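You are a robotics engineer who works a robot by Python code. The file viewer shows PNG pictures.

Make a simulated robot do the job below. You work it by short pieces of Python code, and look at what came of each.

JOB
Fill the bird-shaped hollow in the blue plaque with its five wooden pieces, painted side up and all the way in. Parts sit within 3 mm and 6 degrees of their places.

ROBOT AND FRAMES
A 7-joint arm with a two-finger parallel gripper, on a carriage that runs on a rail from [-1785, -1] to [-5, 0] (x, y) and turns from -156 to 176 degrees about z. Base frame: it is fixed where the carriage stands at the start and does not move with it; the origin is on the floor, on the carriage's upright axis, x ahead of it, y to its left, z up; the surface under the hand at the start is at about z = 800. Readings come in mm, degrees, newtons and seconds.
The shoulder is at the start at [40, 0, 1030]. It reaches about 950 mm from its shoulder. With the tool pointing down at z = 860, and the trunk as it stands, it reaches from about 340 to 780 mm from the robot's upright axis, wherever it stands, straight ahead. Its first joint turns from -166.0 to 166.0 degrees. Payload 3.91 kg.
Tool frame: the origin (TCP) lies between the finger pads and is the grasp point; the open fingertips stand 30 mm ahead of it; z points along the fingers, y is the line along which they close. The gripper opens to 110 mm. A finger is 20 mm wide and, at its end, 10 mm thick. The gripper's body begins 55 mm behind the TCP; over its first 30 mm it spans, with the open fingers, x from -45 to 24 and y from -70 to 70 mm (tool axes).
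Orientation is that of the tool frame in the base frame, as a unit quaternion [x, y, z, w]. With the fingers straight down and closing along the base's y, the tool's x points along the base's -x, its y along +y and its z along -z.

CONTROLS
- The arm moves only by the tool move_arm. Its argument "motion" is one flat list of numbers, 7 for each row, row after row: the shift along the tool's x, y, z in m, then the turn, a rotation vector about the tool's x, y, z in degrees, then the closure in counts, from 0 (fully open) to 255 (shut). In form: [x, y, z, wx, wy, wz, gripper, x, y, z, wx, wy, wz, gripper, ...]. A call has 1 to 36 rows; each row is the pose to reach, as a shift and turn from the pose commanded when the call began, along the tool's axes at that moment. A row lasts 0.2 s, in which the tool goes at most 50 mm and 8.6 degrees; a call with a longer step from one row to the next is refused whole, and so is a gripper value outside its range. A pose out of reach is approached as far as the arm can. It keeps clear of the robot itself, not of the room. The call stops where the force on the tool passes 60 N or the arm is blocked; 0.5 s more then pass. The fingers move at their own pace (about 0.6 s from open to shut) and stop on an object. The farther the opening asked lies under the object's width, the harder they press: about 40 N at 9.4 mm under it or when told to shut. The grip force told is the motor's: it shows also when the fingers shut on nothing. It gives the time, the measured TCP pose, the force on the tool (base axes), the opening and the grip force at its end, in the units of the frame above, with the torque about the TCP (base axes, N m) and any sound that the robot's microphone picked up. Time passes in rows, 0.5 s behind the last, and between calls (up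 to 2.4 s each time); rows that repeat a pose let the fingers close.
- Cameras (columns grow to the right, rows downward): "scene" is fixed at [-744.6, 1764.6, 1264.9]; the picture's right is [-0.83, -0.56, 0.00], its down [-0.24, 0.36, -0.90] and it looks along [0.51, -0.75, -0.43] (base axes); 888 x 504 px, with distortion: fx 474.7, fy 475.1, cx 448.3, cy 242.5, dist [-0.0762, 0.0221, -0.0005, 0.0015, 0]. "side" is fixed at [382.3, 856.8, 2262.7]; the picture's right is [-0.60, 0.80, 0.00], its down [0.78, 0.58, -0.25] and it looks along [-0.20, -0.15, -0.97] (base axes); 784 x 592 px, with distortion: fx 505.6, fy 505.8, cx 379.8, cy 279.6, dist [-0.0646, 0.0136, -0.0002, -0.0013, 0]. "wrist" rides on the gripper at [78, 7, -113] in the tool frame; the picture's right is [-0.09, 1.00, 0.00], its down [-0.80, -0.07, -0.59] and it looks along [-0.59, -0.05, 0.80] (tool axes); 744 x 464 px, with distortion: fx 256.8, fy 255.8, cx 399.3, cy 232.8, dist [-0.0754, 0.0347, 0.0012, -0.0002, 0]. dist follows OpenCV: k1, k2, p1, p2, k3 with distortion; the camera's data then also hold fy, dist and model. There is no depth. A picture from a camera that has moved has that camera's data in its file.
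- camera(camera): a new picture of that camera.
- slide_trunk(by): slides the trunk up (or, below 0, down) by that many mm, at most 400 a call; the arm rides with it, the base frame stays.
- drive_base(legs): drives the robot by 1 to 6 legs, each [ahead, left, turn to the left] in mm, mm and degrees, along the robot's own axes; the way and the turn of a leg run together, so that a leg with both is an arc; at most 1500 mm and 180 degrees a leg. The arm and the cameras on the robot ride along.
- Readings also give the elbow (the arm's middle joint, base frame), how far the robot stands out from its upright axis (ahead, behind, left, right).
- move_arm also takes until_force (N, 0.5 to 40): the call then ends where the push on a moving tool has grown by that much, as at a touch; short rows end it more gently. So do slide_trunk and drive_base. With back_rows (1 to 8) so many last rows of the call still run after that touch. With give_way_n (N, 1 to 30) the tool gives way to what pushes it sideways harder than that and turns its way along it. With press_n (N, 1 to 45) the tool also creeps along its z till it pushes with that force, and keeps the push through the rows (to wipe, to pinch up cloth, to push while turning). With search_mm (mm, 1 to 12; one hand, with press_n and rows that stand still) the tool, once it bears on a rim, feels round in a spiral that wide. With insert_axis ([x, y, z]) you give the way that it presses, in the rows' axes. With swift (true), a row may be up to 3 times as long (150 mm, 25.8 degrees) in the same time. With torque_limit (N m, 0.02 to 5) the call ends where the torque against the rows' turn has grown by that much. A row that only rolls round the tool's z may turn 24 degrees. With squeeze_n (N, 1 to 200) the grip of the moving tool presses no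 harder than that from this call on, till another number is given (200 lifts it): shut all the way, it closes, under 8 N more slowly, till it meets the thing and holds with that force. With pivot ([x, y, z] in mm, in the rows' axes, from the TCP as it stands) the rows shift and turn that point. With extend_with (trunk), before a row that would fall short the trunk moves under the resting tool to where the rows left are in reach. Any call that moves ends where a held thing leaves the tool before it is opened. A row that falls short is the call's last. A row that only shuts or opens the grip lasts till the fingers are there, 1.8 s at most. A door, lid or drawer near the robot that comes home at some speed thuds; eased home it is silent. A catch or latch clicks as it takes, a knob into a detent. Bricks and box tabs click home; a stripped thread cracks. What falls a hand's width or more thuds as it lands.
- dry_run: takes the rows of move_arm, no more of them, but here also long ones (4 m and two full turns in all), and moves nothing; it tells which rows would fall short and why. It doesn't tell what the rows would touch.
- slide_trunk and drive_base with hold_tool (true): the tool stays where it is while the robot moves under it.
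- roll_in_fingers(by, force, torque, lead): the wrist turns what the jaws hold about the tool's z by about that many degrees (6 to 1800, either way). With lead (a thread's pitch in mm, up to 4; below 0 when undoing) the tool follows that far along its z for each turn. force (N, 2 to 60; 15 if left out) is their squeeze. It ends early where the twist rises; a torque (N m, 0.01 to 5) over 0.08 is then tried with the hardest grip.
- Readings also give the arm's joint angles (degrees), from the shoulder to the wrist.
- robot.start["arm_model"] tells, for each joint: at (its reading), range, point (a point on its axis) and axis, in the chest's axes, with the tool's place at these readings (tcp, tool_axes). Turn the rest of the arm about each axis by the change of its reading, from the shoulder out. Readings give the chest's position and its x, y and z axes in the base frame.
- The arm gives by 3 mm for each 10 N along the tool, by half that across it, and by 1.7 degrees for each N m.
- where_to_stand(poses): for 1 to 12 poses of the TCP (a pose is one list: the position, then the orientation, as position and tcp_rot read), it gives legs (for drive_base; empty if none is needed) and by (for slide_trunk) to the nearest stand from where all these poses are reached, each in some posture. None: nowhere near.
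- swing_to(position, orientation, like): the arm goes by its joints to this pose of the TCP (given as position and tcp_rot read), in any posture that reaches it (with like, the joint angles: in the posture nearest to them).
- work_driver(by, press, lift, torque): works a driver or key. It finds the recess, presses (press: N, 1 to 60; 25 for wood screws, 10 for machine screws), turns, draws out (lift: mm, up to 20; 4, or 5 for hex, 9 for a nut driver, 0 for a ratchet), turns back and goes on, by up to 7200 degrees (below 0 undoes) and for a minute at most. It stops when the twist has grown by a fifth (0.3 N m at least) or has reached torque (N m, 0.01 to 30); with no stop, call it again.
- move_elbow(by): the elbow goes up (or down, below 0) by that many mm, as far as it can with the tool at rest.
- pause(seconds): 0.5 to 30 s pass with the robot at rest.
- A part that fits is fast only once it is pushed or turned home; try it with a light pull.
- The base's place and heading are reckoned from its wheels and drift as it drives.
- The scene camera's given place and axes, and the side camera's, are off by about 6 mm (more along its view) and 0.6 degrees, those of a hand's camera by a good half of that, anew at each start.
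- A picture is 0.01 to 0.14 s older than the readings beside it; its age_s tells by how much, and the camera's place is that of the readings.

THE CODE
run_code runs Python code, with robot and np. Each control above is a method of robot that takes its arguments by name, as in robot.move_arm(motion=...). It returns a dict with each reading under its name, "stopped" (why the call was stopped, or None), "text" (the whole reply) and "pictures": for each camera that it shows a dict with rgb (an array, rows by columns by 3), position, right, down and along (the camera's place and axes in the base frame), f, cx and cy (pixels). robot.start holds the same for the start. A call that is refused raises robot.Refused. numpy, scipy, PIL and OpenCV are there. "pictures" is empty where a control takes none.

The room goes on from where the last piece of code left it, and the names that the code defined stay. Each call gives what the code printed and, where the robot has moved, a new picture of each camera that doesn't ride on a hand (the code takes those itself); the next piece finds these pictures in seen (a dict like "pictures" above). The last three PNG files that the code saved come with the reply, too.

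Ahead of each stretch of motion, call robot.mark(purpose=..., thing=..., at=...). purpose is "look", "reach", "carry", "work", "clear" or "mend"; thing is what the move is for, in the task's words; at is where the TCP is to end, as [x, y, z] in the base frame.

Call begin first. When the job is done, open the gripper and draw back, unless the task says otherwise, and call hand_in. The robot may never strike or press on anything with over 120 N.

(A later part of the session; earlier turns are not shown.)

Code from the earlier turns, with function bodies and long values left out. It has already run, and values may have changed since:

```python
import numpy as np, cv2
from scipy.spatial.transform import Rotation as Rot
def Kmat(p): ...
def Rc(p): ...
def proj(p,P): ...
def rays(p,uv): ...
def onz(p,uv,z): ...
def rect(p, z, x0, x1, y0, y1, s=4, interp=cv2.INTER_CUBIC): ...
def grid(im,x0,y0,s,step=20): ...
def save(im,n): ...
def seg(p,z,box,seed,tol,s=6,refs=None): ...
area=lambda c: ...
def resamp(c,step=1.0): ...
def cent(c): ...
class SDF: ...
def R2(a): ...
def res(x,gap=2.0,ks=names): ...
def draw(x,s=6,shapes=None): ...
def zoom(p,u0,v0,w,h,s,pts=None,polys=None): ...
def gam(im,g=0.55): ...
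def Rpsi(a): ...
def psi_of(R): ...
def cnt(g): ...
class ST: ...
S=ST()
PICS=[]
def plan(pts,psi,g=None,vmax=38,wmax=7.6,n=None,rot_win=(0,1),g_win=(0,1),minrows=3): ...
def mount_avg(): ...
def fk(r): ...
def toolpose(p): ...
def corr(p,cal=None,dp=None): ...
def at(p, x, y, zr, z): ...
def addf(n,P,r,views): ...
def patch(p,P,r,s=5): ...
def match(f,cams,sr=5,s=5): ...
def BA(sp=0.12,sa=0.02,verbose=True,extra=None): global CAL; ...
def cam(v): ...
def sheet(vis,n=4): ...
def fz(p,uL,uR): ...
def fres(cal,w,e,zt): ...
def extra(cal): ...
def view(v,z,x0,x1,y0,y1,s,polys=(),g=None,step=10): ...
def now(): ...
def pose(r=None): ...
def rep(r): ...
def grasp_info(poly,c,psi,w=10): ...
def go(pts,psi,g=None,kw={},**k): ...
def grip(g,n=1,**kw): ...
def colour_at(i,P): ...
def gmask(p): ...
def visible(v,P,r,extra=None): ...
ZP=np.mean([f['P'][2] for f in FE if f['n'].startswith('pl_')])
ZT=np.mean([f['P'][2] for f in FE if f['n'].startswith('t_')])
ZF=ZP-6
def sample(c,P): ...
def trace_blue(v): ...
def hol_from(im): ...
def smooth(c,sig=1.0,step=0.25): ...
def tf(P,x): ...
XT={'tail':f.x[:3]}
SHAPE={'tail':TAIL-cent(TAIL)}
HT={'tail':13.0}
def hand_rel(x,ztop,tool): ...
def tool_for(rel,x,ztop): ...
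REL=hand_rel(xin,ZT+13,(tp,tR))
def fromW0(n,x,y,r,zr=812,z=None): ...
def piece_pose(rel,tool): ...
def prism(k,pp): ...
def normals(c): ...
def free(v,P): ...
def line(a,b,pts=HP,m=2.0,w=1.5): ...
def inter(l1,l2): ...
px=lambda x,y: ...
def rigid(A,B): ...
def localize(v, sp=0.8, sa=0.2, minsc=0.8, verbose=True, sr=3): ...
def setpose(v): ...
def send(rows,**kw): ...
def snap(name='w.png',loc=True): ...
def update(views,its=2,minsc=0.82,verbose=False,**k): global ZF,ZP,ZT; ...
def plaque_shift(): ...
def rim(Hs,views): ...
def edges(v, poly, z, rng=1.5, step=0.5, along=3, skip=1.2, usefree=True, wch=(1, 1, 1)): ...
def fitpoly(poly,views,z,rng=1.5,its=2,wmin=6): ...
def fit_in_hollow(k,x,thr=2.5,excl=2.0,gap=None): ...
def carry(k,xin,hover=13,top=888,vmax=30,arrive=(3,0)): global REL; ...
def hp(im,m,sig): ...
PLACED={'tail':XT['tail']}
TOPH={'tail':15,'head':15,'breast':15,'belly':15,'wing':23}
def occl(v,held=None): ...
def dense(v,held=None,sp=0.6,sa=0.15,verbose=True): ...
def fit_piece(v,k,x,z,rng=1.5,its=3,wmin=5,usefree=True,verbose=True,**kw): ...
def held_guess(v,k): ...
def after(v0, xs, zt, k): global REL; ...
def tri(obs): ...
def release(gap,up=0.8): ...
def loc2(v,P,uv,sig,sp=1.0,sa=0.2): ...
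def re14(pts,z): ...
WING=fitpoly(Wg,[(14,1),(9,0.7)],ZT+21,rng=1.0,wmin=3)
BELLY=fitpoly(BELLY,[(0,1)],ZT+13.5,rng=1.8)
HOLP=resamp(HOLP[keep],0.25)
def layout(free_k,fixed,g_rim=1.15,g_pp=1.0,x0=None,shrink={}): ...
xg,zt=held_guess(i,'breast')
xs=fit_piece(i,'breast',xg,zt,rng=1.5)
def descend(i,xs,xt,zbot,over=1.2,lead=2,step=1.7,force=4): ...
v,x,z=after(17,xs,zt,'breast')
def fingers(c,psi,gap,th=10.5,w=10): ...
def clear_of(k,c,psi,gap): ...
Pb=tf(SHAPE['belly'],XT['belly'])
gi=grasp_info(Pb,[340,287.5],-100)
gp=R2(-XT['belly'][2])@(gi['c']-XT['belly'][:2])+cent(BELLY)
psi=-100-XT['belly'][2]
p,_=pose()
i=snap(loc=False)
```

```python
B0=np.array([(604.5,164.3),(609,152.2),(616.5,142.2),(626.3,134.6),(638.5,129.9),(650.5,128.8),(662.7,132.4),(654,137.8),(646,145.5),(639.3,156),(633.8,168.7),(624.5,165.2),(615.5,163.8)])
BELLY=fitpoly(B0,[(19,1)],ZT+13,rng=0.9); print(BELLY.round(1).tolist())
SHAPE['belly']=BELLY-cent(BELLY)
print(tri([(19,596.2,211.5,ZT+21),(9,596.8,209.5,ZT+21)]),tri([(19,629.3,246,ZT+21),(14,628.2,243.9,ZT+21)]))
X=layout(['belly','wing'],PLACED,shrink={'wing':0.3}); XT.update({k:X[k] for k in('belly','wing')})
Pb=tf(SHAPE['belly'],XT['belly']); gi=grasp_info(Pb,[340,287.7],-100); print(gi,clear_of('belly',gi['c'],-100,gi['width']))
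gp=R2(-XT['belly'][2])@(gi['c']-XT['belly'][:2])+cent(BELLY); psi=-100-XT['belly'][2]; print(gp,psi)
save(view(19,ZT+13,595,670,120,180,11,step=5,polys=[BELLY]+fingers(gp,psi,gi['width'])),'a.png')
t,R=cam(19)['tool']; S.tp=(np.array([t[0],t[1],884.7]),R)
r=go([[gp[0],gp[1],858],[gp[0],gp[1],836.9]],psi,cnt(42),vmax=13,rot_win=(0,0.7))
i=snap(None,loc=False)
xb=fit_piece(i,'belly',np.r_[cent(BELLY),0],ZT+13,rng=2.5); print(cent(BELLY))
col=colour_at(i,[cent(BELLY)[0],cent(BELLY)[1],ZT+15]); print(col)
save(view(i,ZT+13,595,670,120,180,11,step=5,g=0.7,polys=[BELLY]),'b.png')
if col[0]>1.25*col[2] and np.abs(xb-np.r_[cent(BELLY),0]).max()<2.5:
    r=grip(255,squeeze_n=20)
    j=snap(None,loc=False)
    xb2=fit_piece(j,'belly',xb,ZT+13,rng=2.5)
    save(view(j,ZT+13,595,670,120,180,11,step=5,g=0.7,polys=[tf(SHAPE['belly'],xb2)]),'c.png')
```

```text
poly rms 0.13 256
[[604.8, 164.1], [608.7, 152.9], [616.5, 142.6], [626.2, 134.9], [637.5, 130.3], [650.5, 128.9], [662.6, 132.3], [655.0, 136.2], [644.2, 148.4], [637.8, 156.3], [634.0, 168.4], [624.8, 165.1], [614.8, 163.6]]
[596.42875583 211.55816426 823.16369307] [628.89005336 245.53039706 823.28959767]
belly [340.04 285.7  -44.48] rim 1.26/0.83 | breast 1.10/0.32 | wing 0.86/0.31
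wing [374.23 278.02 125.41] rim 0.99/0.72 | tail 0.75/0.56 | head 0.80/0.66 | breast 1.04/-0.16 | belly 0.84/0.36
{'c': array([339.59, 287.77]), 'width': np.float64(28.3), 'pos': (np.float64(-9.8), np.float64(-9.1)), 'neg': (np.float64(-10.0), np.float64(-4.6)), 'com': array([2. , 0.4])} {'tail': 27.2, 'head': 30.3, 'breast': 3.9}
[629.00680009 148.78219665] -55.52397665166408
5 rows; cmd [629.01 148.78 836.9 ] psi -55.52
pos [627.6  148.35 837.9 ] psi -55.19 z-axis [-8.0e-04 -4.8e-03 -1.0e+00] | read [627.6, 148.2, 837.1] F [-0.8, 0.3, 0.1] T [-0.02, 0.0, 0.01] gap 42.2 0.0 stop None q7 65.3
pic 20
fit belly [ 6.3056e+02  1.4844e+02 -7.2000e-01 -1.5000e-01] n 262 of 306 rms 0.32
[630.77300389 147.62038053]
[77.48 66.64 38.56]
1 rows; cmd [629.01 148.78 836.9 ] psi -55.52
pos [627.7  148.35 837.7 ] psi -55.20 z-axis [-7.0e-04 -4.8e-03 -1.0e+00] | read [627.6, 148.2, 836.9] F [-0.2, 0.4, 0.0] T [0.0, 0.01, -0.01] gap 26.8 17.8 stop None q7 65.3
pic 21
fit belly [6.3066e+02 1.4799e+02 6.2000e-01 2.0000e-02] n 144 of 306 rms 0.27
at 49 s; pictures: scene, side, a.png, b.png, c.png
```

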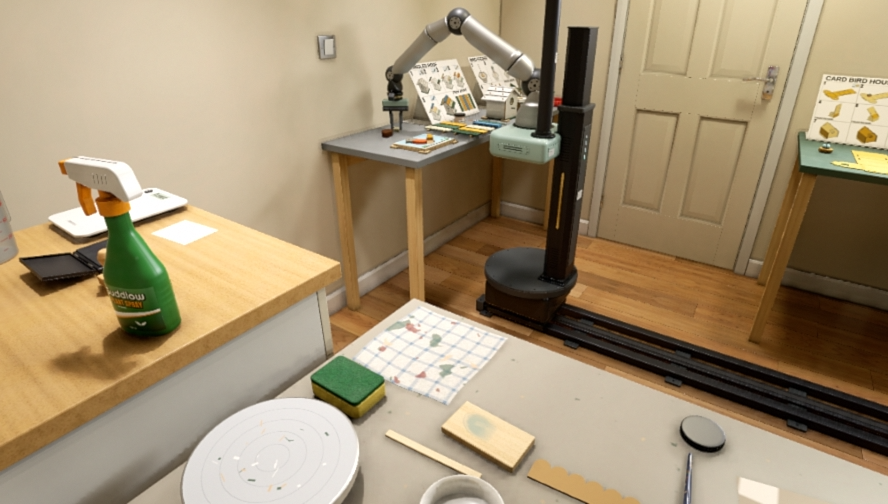

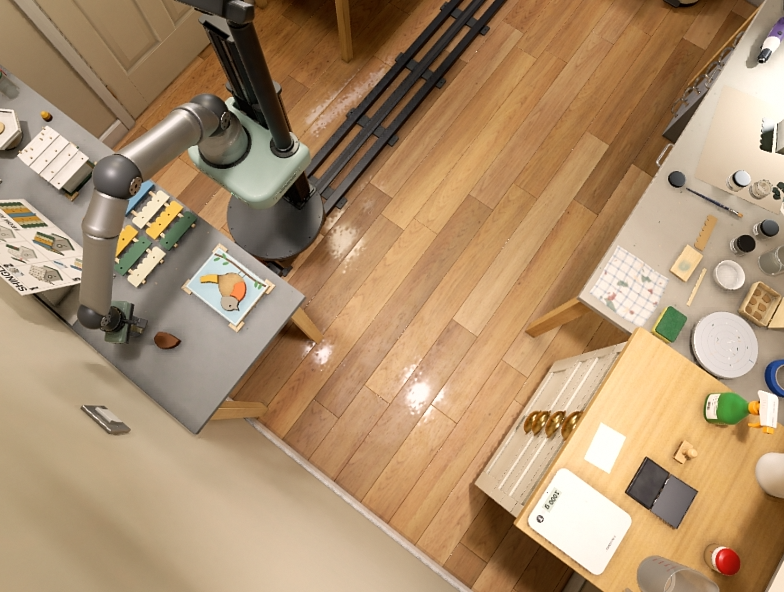

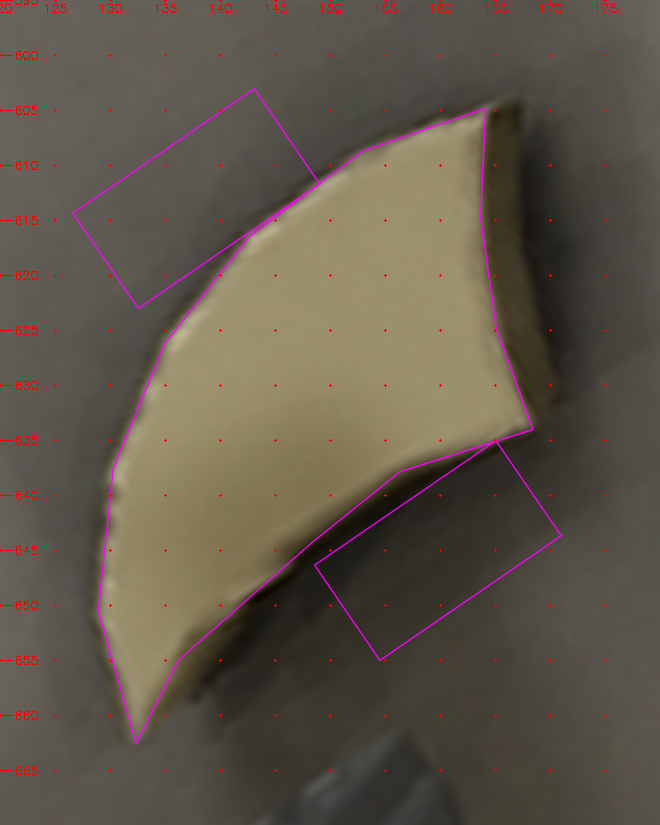

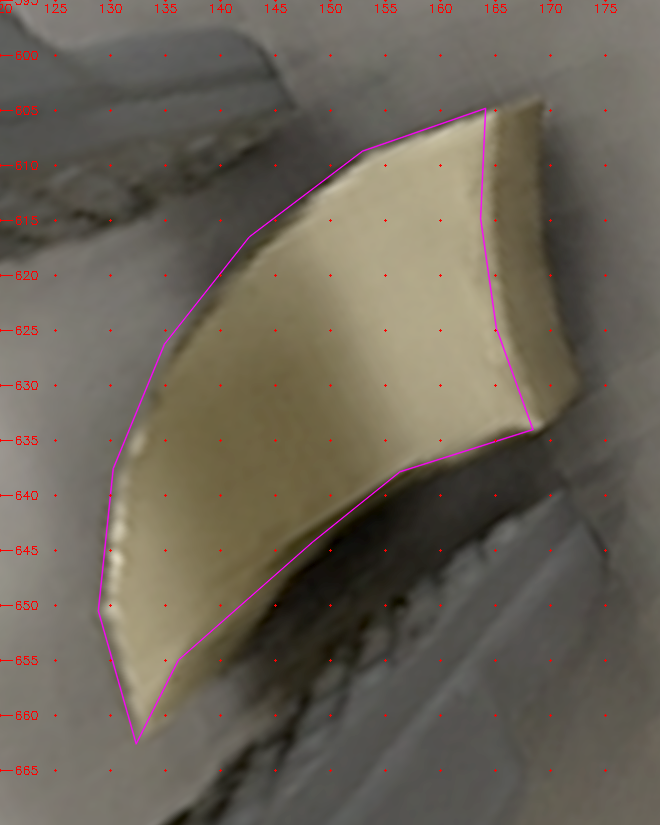

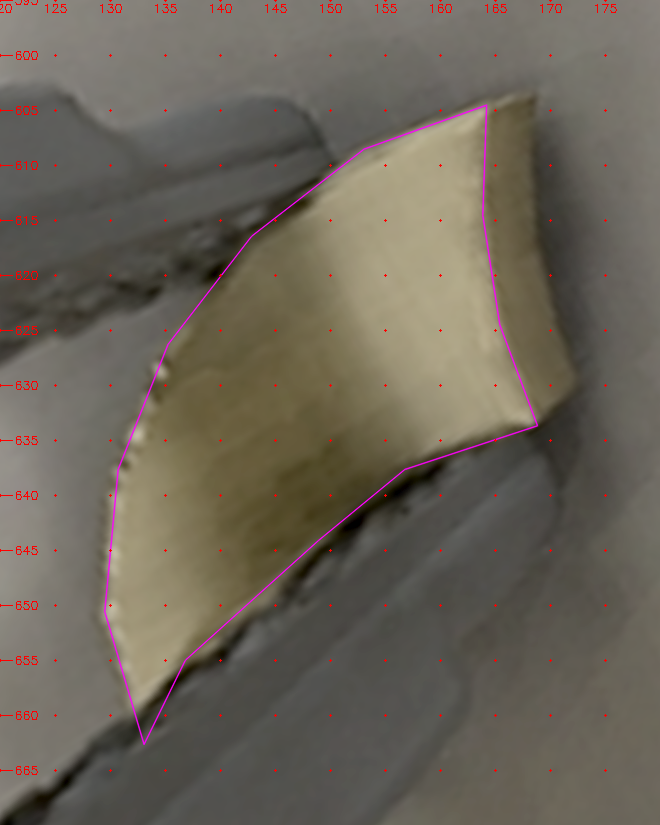

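```python
HT['wing']=23.; TOPH['wing']=25
def carry(k,xin,hover=13,top=888,vmax=30,dry=False):
    global REL
    REL=hand_rel(xin,ZT+HT[k],pose())
    tt,tRR=tool_for(REL,XT[k],ZF+HT[k]); print('place tool',tt.round(2),psi_of(tRR))
    p,_=pose(); u=(tt-p)[:2]; u/=np.linalg.norm(u)
    pts=[[p[0]+2*u[0],p[1]+2*u[1],p[2]+30],[(p[0]+tt[0])/2,(p[1]+tt[1])/2,top],[tt[0]-3*u[0],tt[1]-3*u[1],tt[2]+hover+15],[tt[0],tt[1],tt[2]+hover]]
    rows,Q,_=plan(pts,psi_of(tRR),vmax=vmax,rot_win=(0.1,0.88))
    txt=robot.dry_run(motion=rows)['text']; print(txt,len(rows)//7)
    if dry or 'every row is in reach' not in txt: return None
    robot.mark(purpose='carry',thing=k+' piece',at=tt.tolist())
    return send(rows)
r=carry('belly',xb2,hover=23,top=905,vmax=36)
if r:
    i=snap(loc=False)
    xg,zt=held_guess(i,'belly'); im=dense(i,('belly',xg,zt-13),sp=1.0); xg,zt=held_guess(i,'belly'); print(xg,zt)
    xs=fit_piece(i,'belly',xg,zt,rng=1.5); xbr=fit_piece(i,'breast',PLACED['breast'],ZF+17,rng=1.5); xh=fit_piece(i,'head',PLACED['head'],ZF+13,rng=1.5)
    save(np.hstack([view(i,zt,315,370,245,325,9,g=0.8,step=5,polys=[tf(SHAPE['belly'],xs)]),view(i,ZP,315,370,245,325,9,step=5,polys=[HOLP])]),'a.png')
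    save(np.hstack([view(i,ZF+17,325,400,285,355,10,step=5,polys=[tf(SHAPE['breast'],PLACED['breast'])]),view(i,ZF+13,365,440,288,362,10,step=5,polys=[tf(SHAPE['head'],PLACED['head'])])]),'b.png')
```

```text
place tool [339.43 287.43 848.78] -100.62320493015528
every row is in reach 19
19 rows; cmd [339.43 287.43 871.78] psi -100.62
pos [339.11 286.18 871.29] psi -100.29 z-axis [ 1.4e-03 -2.0e-04 -1.0e+00] | read [336.7, 287.4, 871.4] F [-0.3, -0.6, -0.5] T [-0.02, -0.01, 0.02] gap 26.8 17.3 stop None q7 133.0
pic 22
dense 22 n 9525 tool [338.69 287.17 871.27] tip [338.77 287.12 841.27] psi -100.30 [ 0.0025 -0.0018 -1.    ] seen-cmd [-0.74 -0.25 -0.5  -0.1  -0.14  0.32] sd [0.04 0.07 0.06 0.06 0.04 0.03] res 0.02
[339.36475746 285.40890217 -44.15207858] 847.3461724874152
fit belly [ 3.3918e+02  2.8580e+02 -4.4590e+01 -1.4000e-01] n 151 of 306 rms 0.18
fit breast [ 362.94  323.1  -148.45   -0.4 ] n 294 of 333 rms 0.43
fit head [ 4.0790e+02  3.2291e+02 -7.8470e+01  1.6000e-01] n 272 of 342 rms 0.36
at 53 s; pictures: scene, side, w.png, a.png, b.png
```

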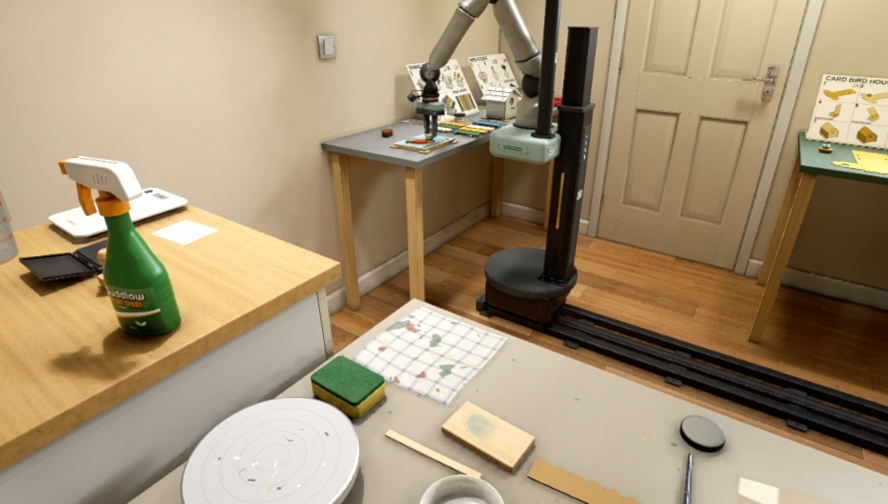

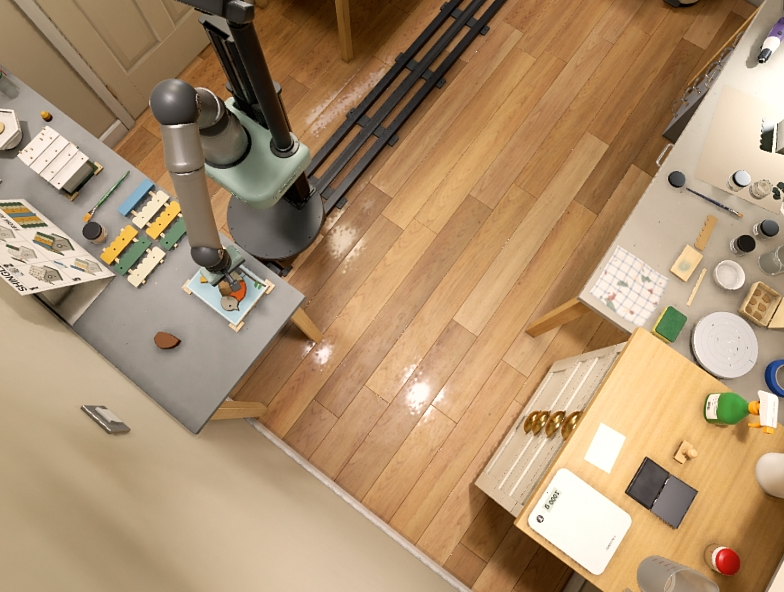

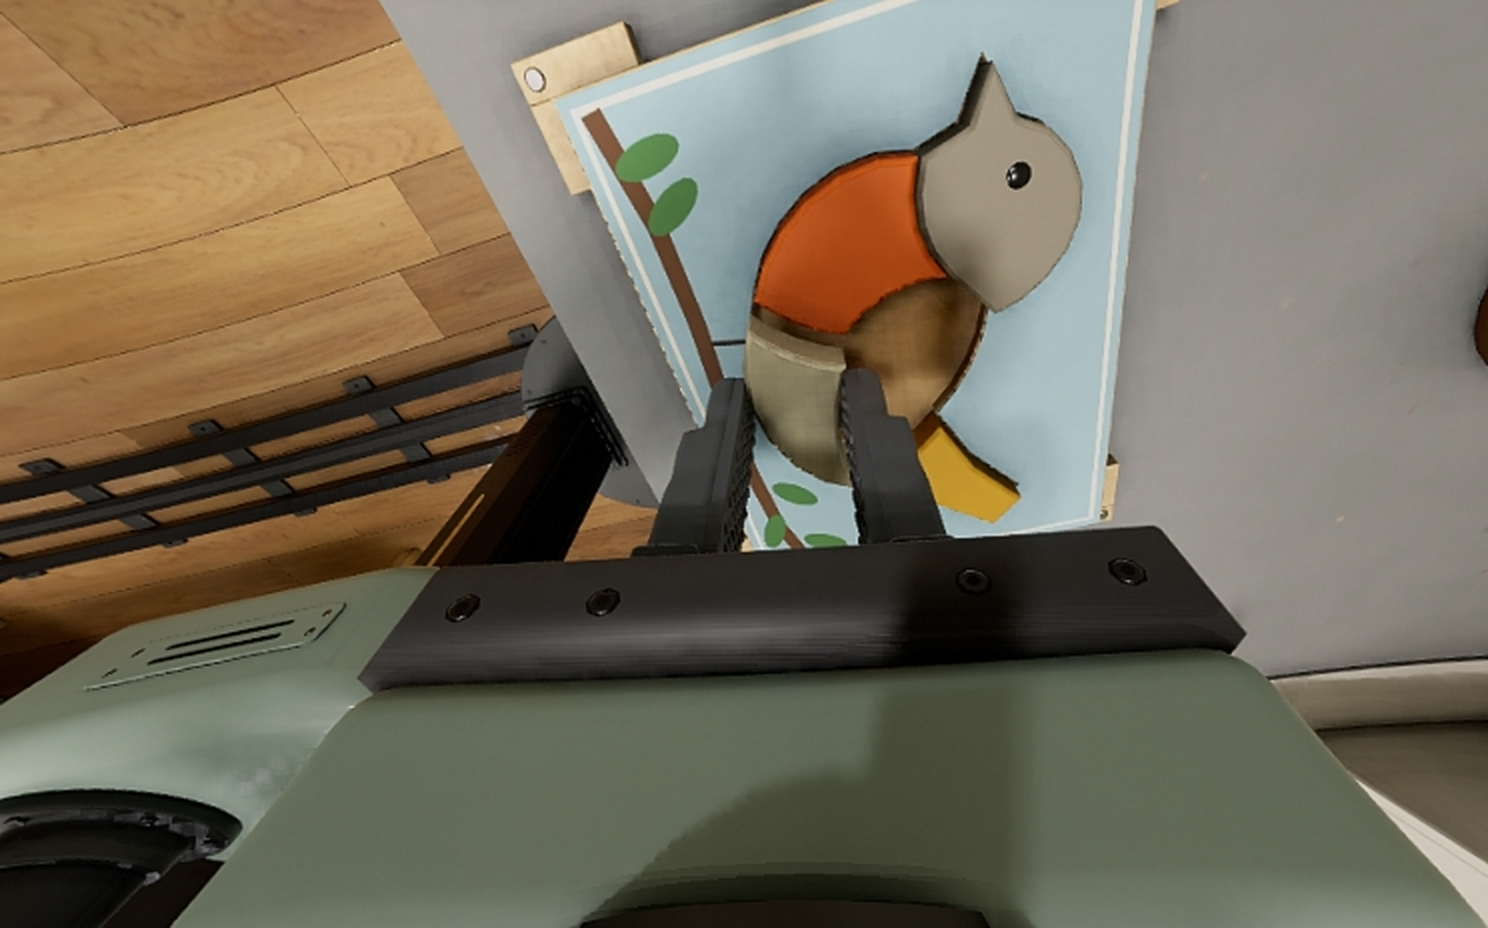

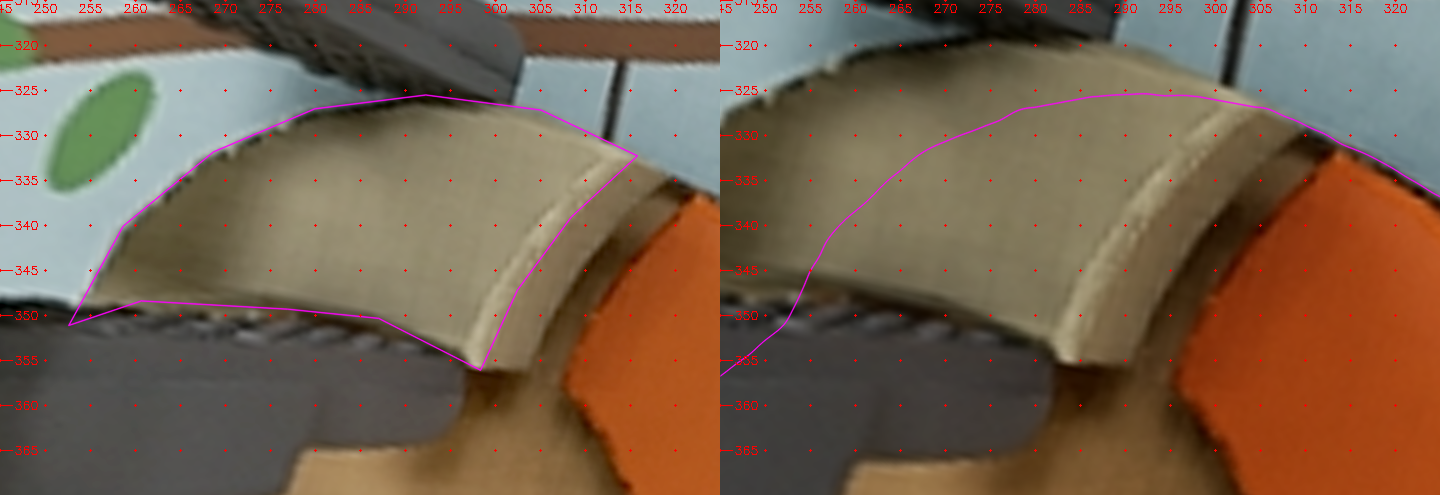

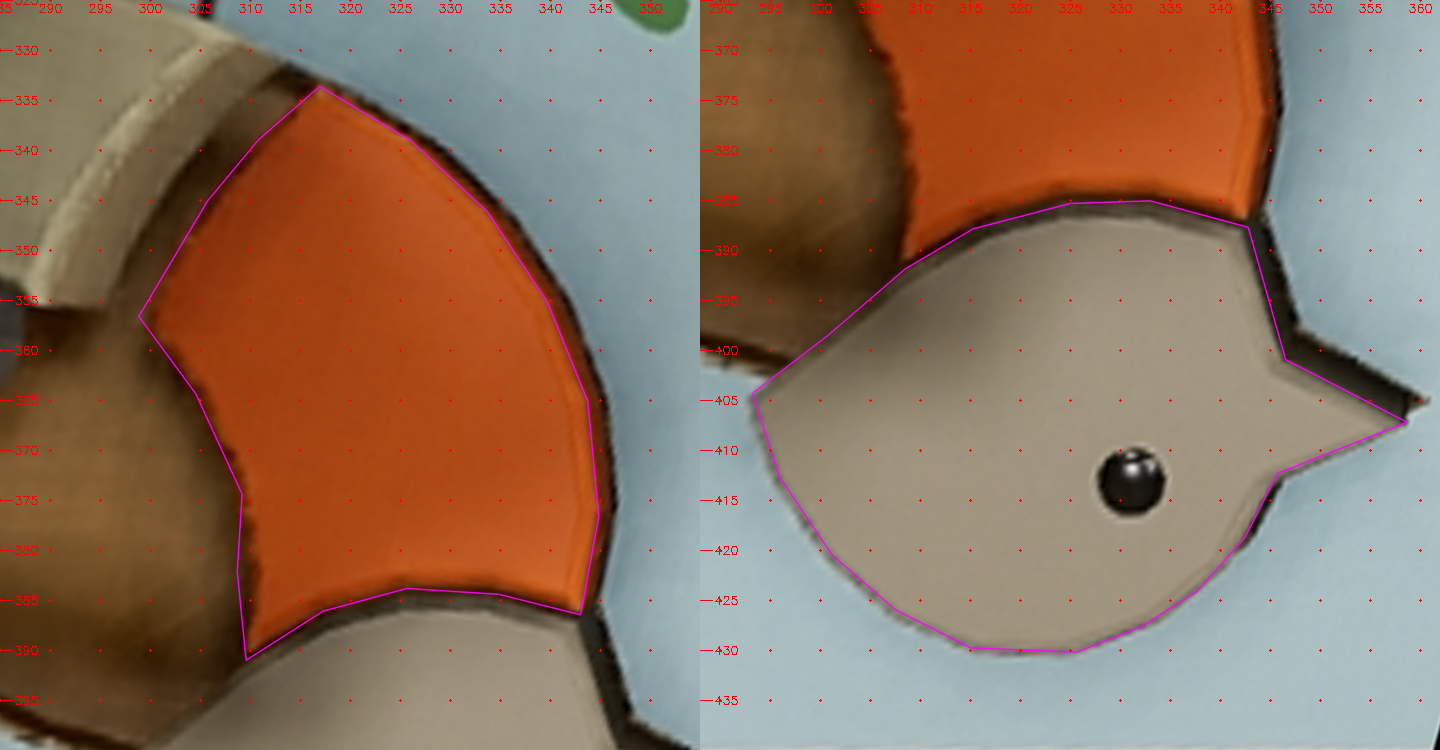

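```python
XT['belly']=np.array([339.8,285.8,-44.5])
xs=0.7*xs+0.3*xg
r=descend(22,xs,XT['belly'],zt-13,over=1.5,step=1.9)
v,x,z=after(22,xs,zt,'belly')
save(np.hstack([view(v,z,315,370,245,325,9,g=0.8,step=5,polys=[tf(SHAPE['belly'],XT['belly'])]),view(v,ZP,315,370,245,325,9,step=5,polys=[HOLP])]),'a.png')
```

```text
shift [0.56 0.12] turn -0.04 dz -24.0
13 rows; cmd [339.25 287.29 847.27] psi -100.34
pos [338.64 287.1  849.4 ] psi -100.30 z-axis [ 0.e+00 -1.e-04 -1.e+00] | read [338.0, 286.8, 849.4] F [0.6, -0.4, 2.2] T [-0.02, 0.06, -0.02] gap 26.8 17.9 stop None q7 131.6
pic 23
dense 23 n 7702 tool [338.88 287.32 848.58] tip [339.01 287.27 818.58] psi -100.29 [ 0.0042 -0.0016 -1.    ] seen-cmd [-0.37  0.02  1.31  0.02 -0.1   0.05] sd [0.05 0.06 0.06 0.07 0.05 0.03] res 0.021
fit belly [ 3.3984e+02  2.8581e+02 -4.4620e+01  2.2000e-01] n 134 of 306 rms 0.41
by hand [339.47 285.83 -44.45] underside 811.65 floor 811.85 target [339.8 285.8 -44.5]
at 56 s; pictures: scene, side, w.png, a.png
```

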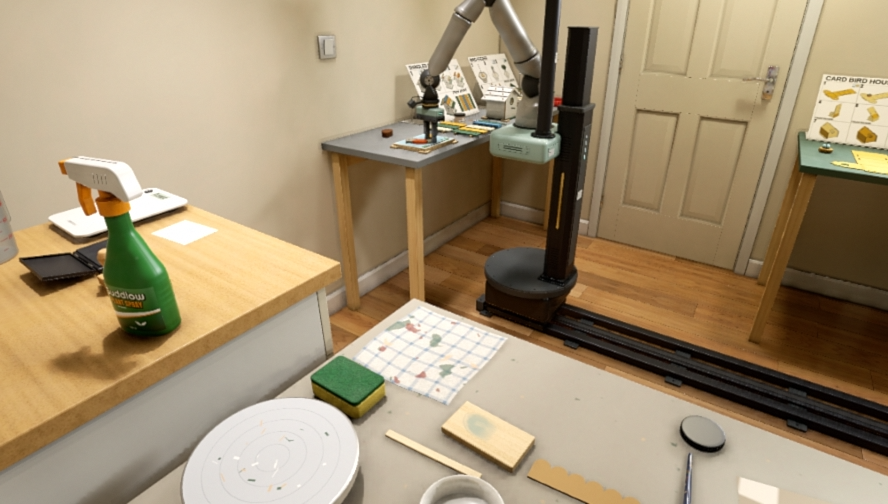

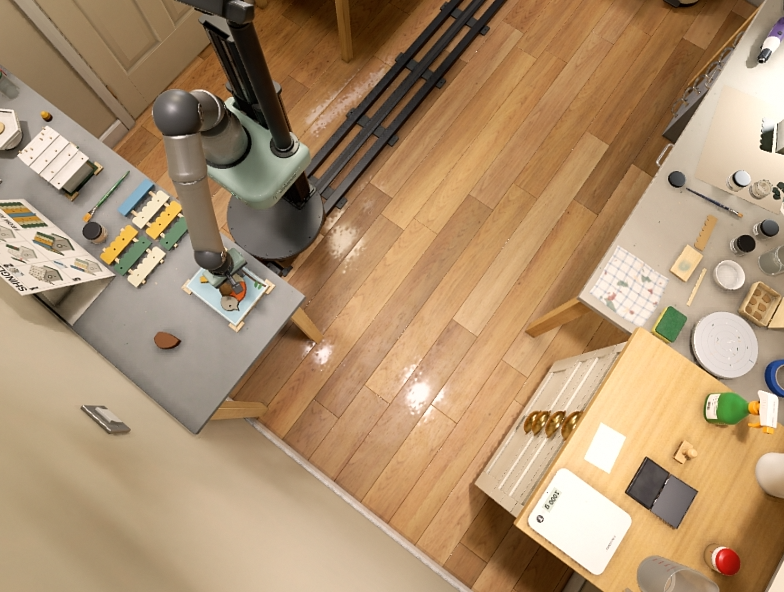

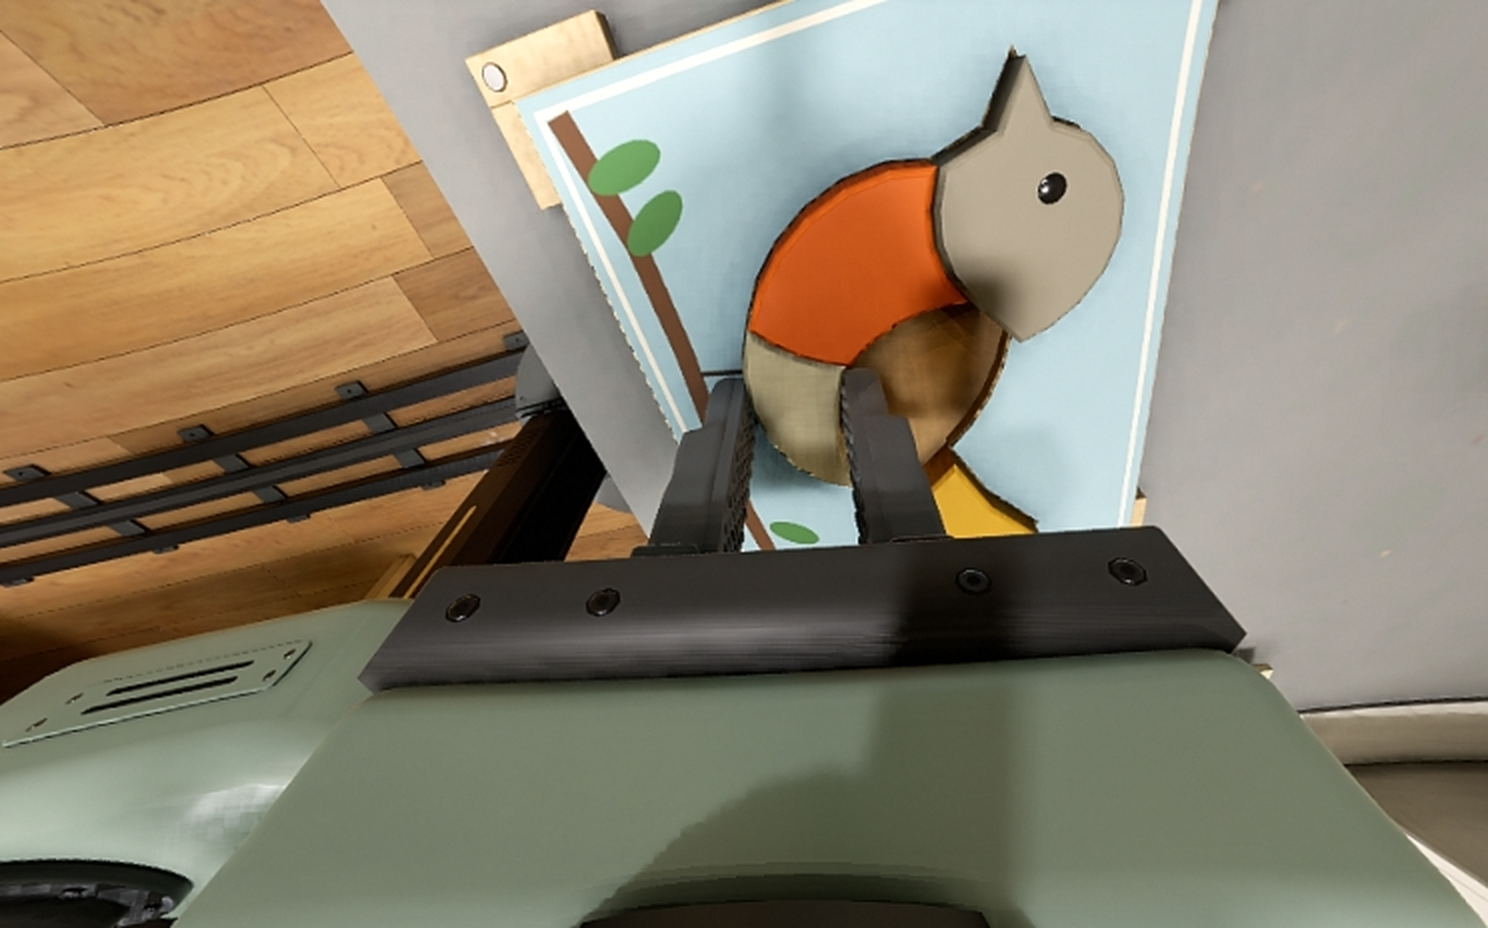

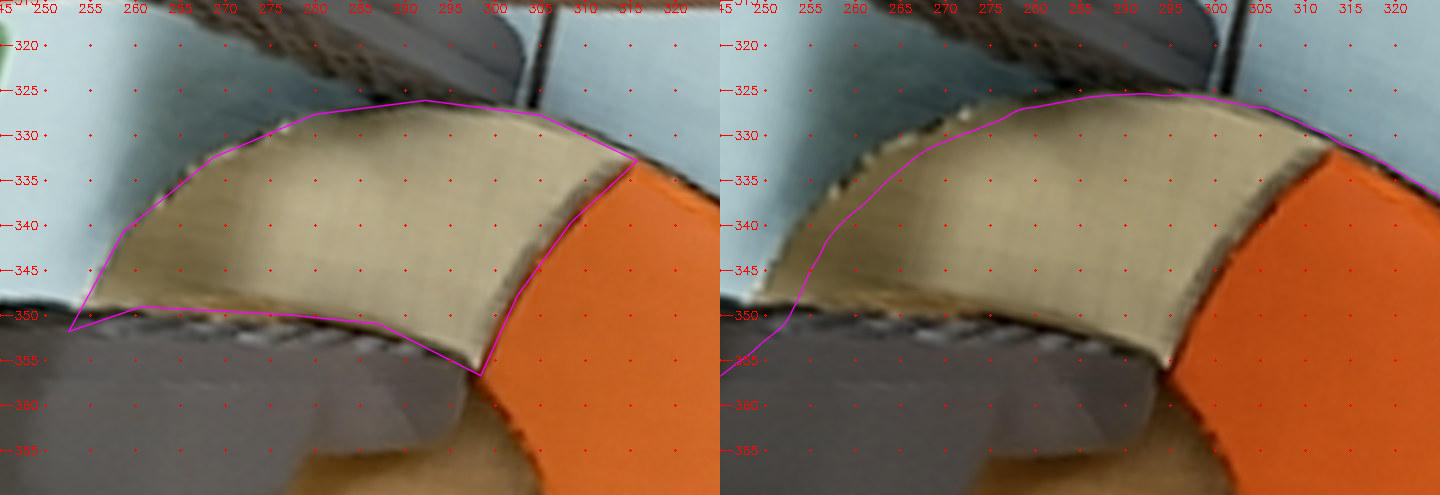

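```python
PLACED['belly']=np.array([339.65,285.82,-44.5]); PLACED['breast']=np.array([362.95,322.75,-147.9]); PLACED['head']=np.array([407.5,323.2,-78.6])
Wg=onz(cam(14),proj(cam(14),np.c_[WING,np.full(len(WING),ZT+21)]),ZT+23)[:,:2]
WING=fitpoly(Wg,[(19,1),(14,0.3),(9,0.3)],ZT+23,rng=1.3,wmin=3); SHAPE['wing']=WING-cent(WING)
X=layout(['wing'],PLACED); XT['wing']=X['wing']
Pw=tf(SHAPE['wing'],XT['wing'])
for a in (65,67,69):
    gi=grasp_info(Pw,[373.5,276.5],a); print(a,gi,clear_of('wing',gi['c'],a,gi['width']),clear_of('wing',gi['c'],a,gi['width']+8))
gi=grasp_info(Pw,[373.5,276.5],67)
gp=R2(-XT['wing'][2])@(gi['c']-XT['wing'][:2])+cent(WING); psi=67-XT['wing'][2]; print(gp,psi)
t,R=pose(); S.tp=(np.array([339.1,287.3,847.8]),Rot.from_matrix([R,toolpose(PICS[23])[1]]).mean().as_matrix()); p,_=pose()
robot.mark(purpose='clear',thing='belly piece',at=p.tolist())
r=release(35,1.0); p,_=pose()
robot.mark(purpose='reach',thing='wing piece',at=[gp[0],gp[1],846])
r=go([[p[0]+0.3,p[1]-0.5,878],[(p[0]+gp[0])/2,(p[1]+gp[1])/2,905],[gp[0],gp[1],890]],psi,cnt(66),vmax=36,rot_win=(0.22,1),g_win=(0.3,0.8))
i=snap(loc=False); obs=localize(i,minsc=0.8,sr=4); print((cam(i)['tool'][0]-PICS[i]['cmd'][0]).round(2))
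save(view(i,ZT+23,565,640,203,288,12,step=5,g=0.7,polys=[WING]),'a.png')
```

```text
poly rms 0.11 680
wing [374.09 278.16 125.33] rim 1.23/0.97 | tail 1.06/0.86 | head 1.42/1.17 | breast 1.11/0.10 | belly 1.20/0.66
65 {'c': array([372.8 , 276.83]), 'width': np.float64(46.2), 'pos': (np.float64(1.5), np.float64(9.9)), 'neg': (np.float64(6.0), np.float64(10.0)), 'com': array([1.8, 0.2])} {'tail': 7.4, 'head': 18.2, 'breast': 3.2, 'belly': -11.5} {'tail': 9.8, 'head': 18.9, 'breast': 3.5, 'belly': -12.6}
67 {'c': array([373.1 , 276.67]), 'width': np.float64(46.3), 'pos': (np.float64(1.1), np.float64(9.9)), 'neg': (np.float64(6.2), np.float64(10.0)), 'com': array([1.8, 0.1])} {'tail': 8.5, 'head': 17.4, 'breast': 4.1, 'belly': -11.3} {'tail': 11.0, 'head': 18.0, 'breast': 4.4, 'belly': -12.8}
69 {'c': array([373.33, 276.56]), 'width': np.float64(46.6), 'pos': (np.float64(1.7), np.float64(9.1)), 'neg': (np.float64(7.4), np.float64(10.0)), 'com': array([1.8, 0. ])} {'tail': 9.6, 'head': 16.6, 'breast': 4.9, 'belly': -11.1} {'tail': 12.2, 'head': 17.1, 'breast': 5.4, 'belly': -12.8}
[602.08377115 245.17066859] -58.326910969172104
1 rows; cmd [339.1 287.3 848.8] psi -100.29
pos [338.57 287.08 849.33] psi -100.29 z-axis [-7.e-04 -2.e-04 -1.e+00] | read [337.9, 286.8, 849.3] F [0.3, 1.3, 0.5] T [0.02, 0.02, -0.03] gap 35.0 0.0 stop None q7 131.6
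15 rows; cmd [602.08 245.17 890.  ] psi -58.33
pos [602.53 241.92 889.89] psi -58.70 z-axis [-0.0019 -0.0064 -1.    ] | read [599.7, 243.5, 889.9] F [-0.2, 0.0, 0.1] T [0.0, -0.01, 0.03] gap 65.7 0.0 stop None q7 77.8
pic 24
loc 24 DP [ 0.1   1.69 -0.26  0.1  -0.1  -0.07] n 4 rms 0.08 tool [602.62 243.61 889.63] tip [602.62 243.47 859.63] psi -58.77 [-2.0e-04 -4.7e-03 -1.0e+00] ['pl_c_far_l', 't_1', 't_4', 't_8']
[ 0.54 -1.56 -0.37]
at 61 s; pictures: scene, side, w.png, a.png
```

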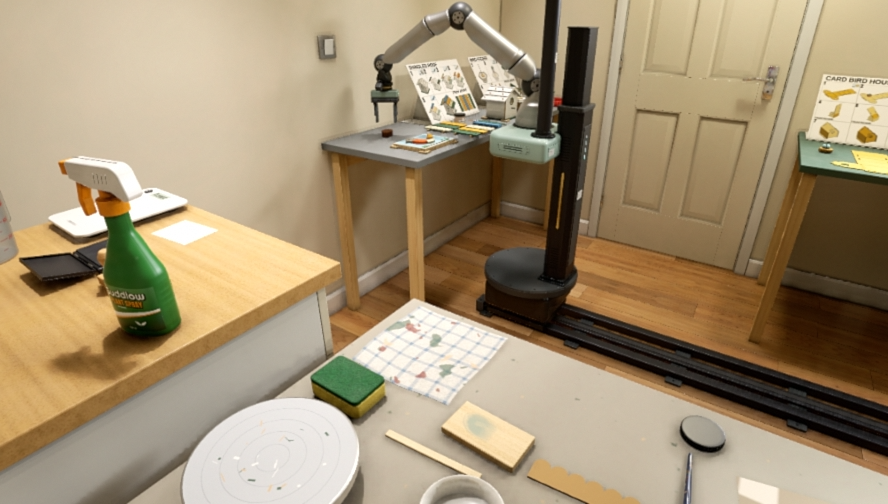

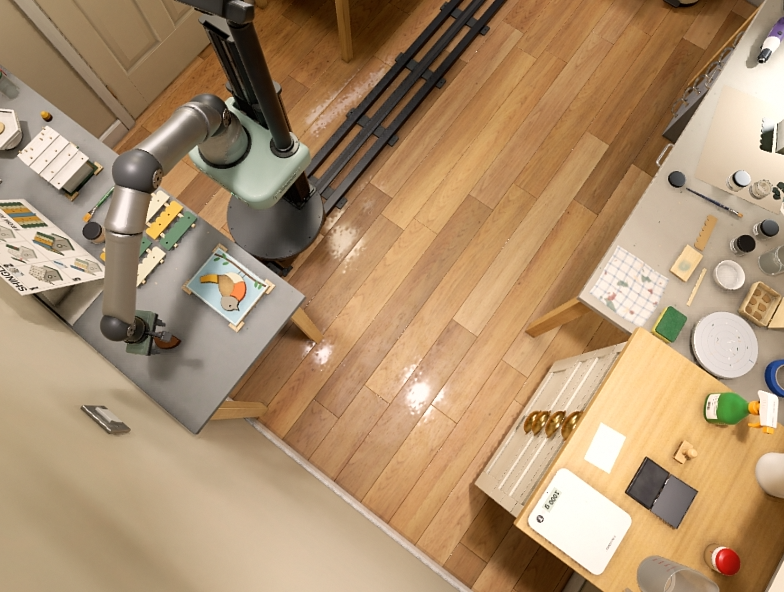

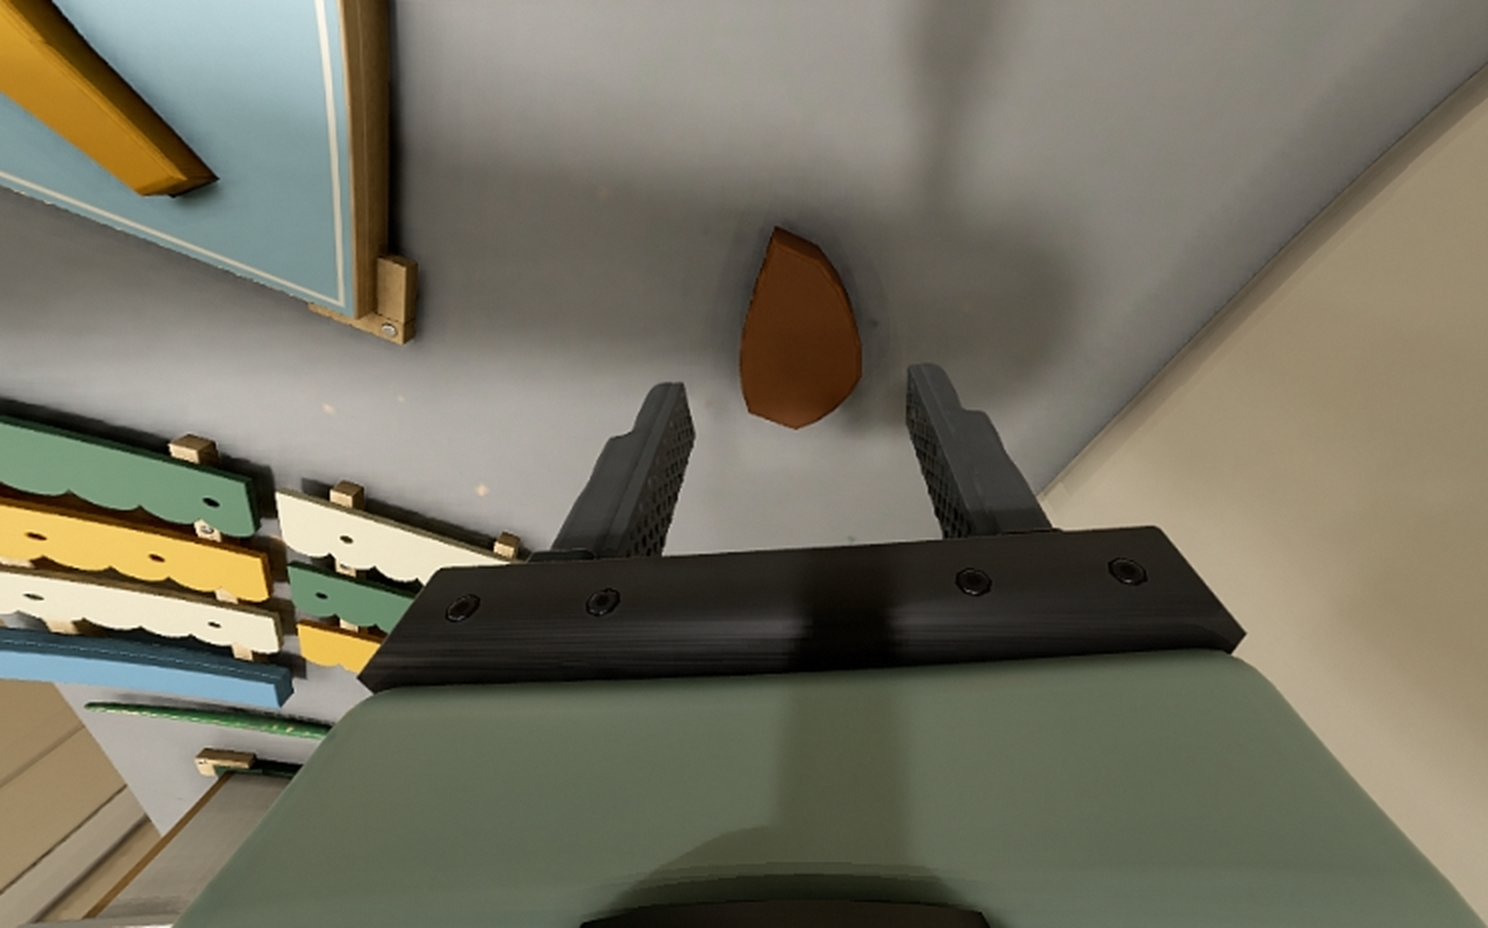

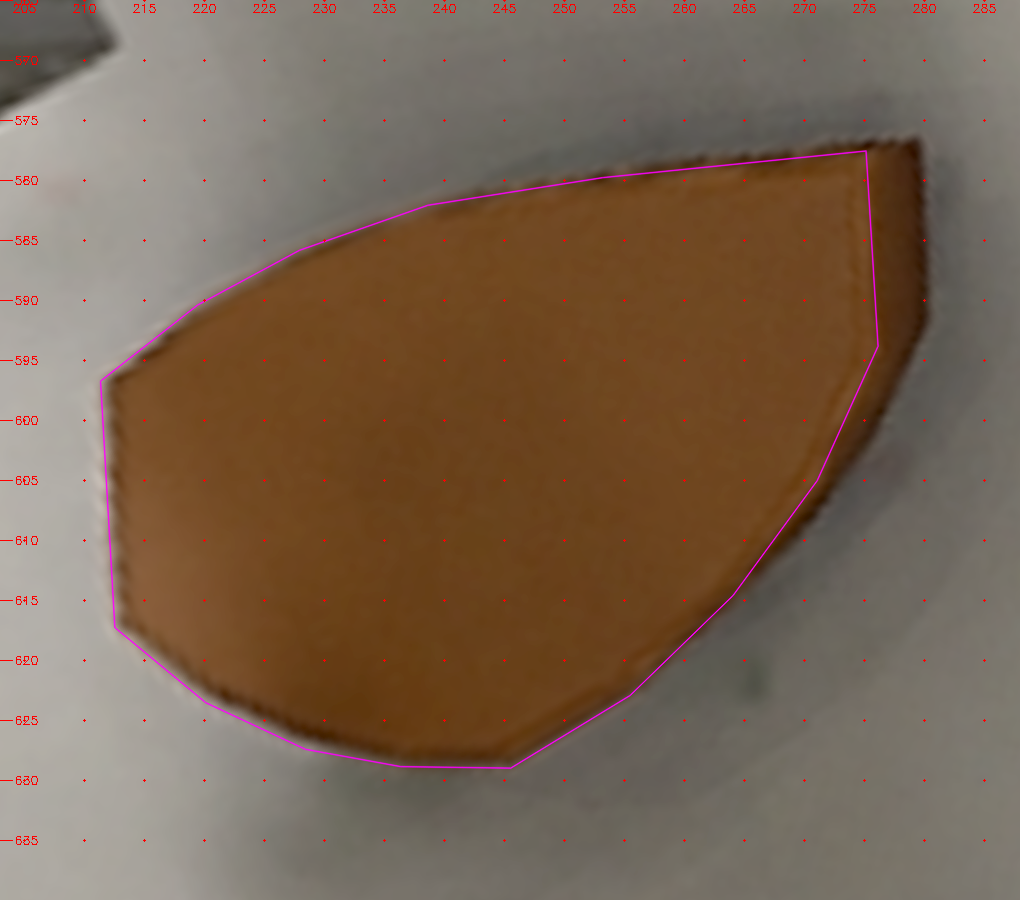

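```python
t,R=cam(24)['tool']; S.tp=(t,R)
xw=fit_piece(24,'wing',np.r_[cent(WING),0],ZT+23,rng=1.2); print(cent(WING))
gi=grasp_info(Pw,[373.7,276.9],67); gp=R2(-XT['wing'][2]+xw[2])@(gi['c']-XT['wing'][:2])+xw[:2]; psi=67-XT['wing'][2]+xw[2]
r=go([[gp[0],gp[1],866],[gp[0],gp[1],846.3]],psi,cnt(58),vmax=13,rot_win=(0,0.7))
i=snap(None,loc=False)
xb=fit_piece(i,'wing',xw,ZT+23,rng=2.0)
col=colour_at(i,[xw[0],xw[1],ZT+25]); print(col)
save(view(i,ZT+23,565,640,203,288,9,step=5,g=0.6,polys=[WING]),'b.png')
if col[0]>2*col[2] and np.abs(xb-xw).max()<2.5:
    r=grip(255,squeeze_n=30)
    j=snap(None,loc=False)
    xb2=fit_piece(j,'wing',xb,ZT+23,rng=2.0)
    save(view(j,ZT+23,565,640,203,288,9,step=5,g=0.6,polys=[tf(SHAPE['wing'],xb2)]),'c.png')
```

```text
fit wing [6.0244e+02 2.4387e+02 7.6000e-01 3.0000e-02] n 371 of 378 rms 0.22
[602.72742925 243.49582265]
5 rows; cmd [602.   245.15 846.3 ] psi -57.57
pos [601.53 245.29 846.65] psi -57.27 z-axis [-0.0032  0.0049 -1.    ] | read [599.9, 245.5, 846.0] F [-0.8, -1.3, 0.1] T [-0.01, 0.02, 0.01] gap 63.0 0.0 stop None q7 76.1
pic 25
fit wing [602.57 243.46   1.21  -0.  ] n 369 of 378 rms 0.26
[40.88 14.24  2.16]
1 rows; cmd [602.   245.15 846.3 ] psi -57.57
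pos [601.56 245.29 846.45] psi -57.27 z-axis [-0.003   0.0049 -1.    ] | read [599.9, 245.6, 845.8] F [-0.2, 0.5, 0.3] T [-0.04, 0.03, 0.01] gap 45.3 27.4 stop None q7 76.1
pic 26
fit wing [6.0244e+02 2.4330e+02 9.6000e-01 7.0000e-02] n 258 of 378 rms 0.23
at 63 s; pictures: scene, side, b.png, c.png
```

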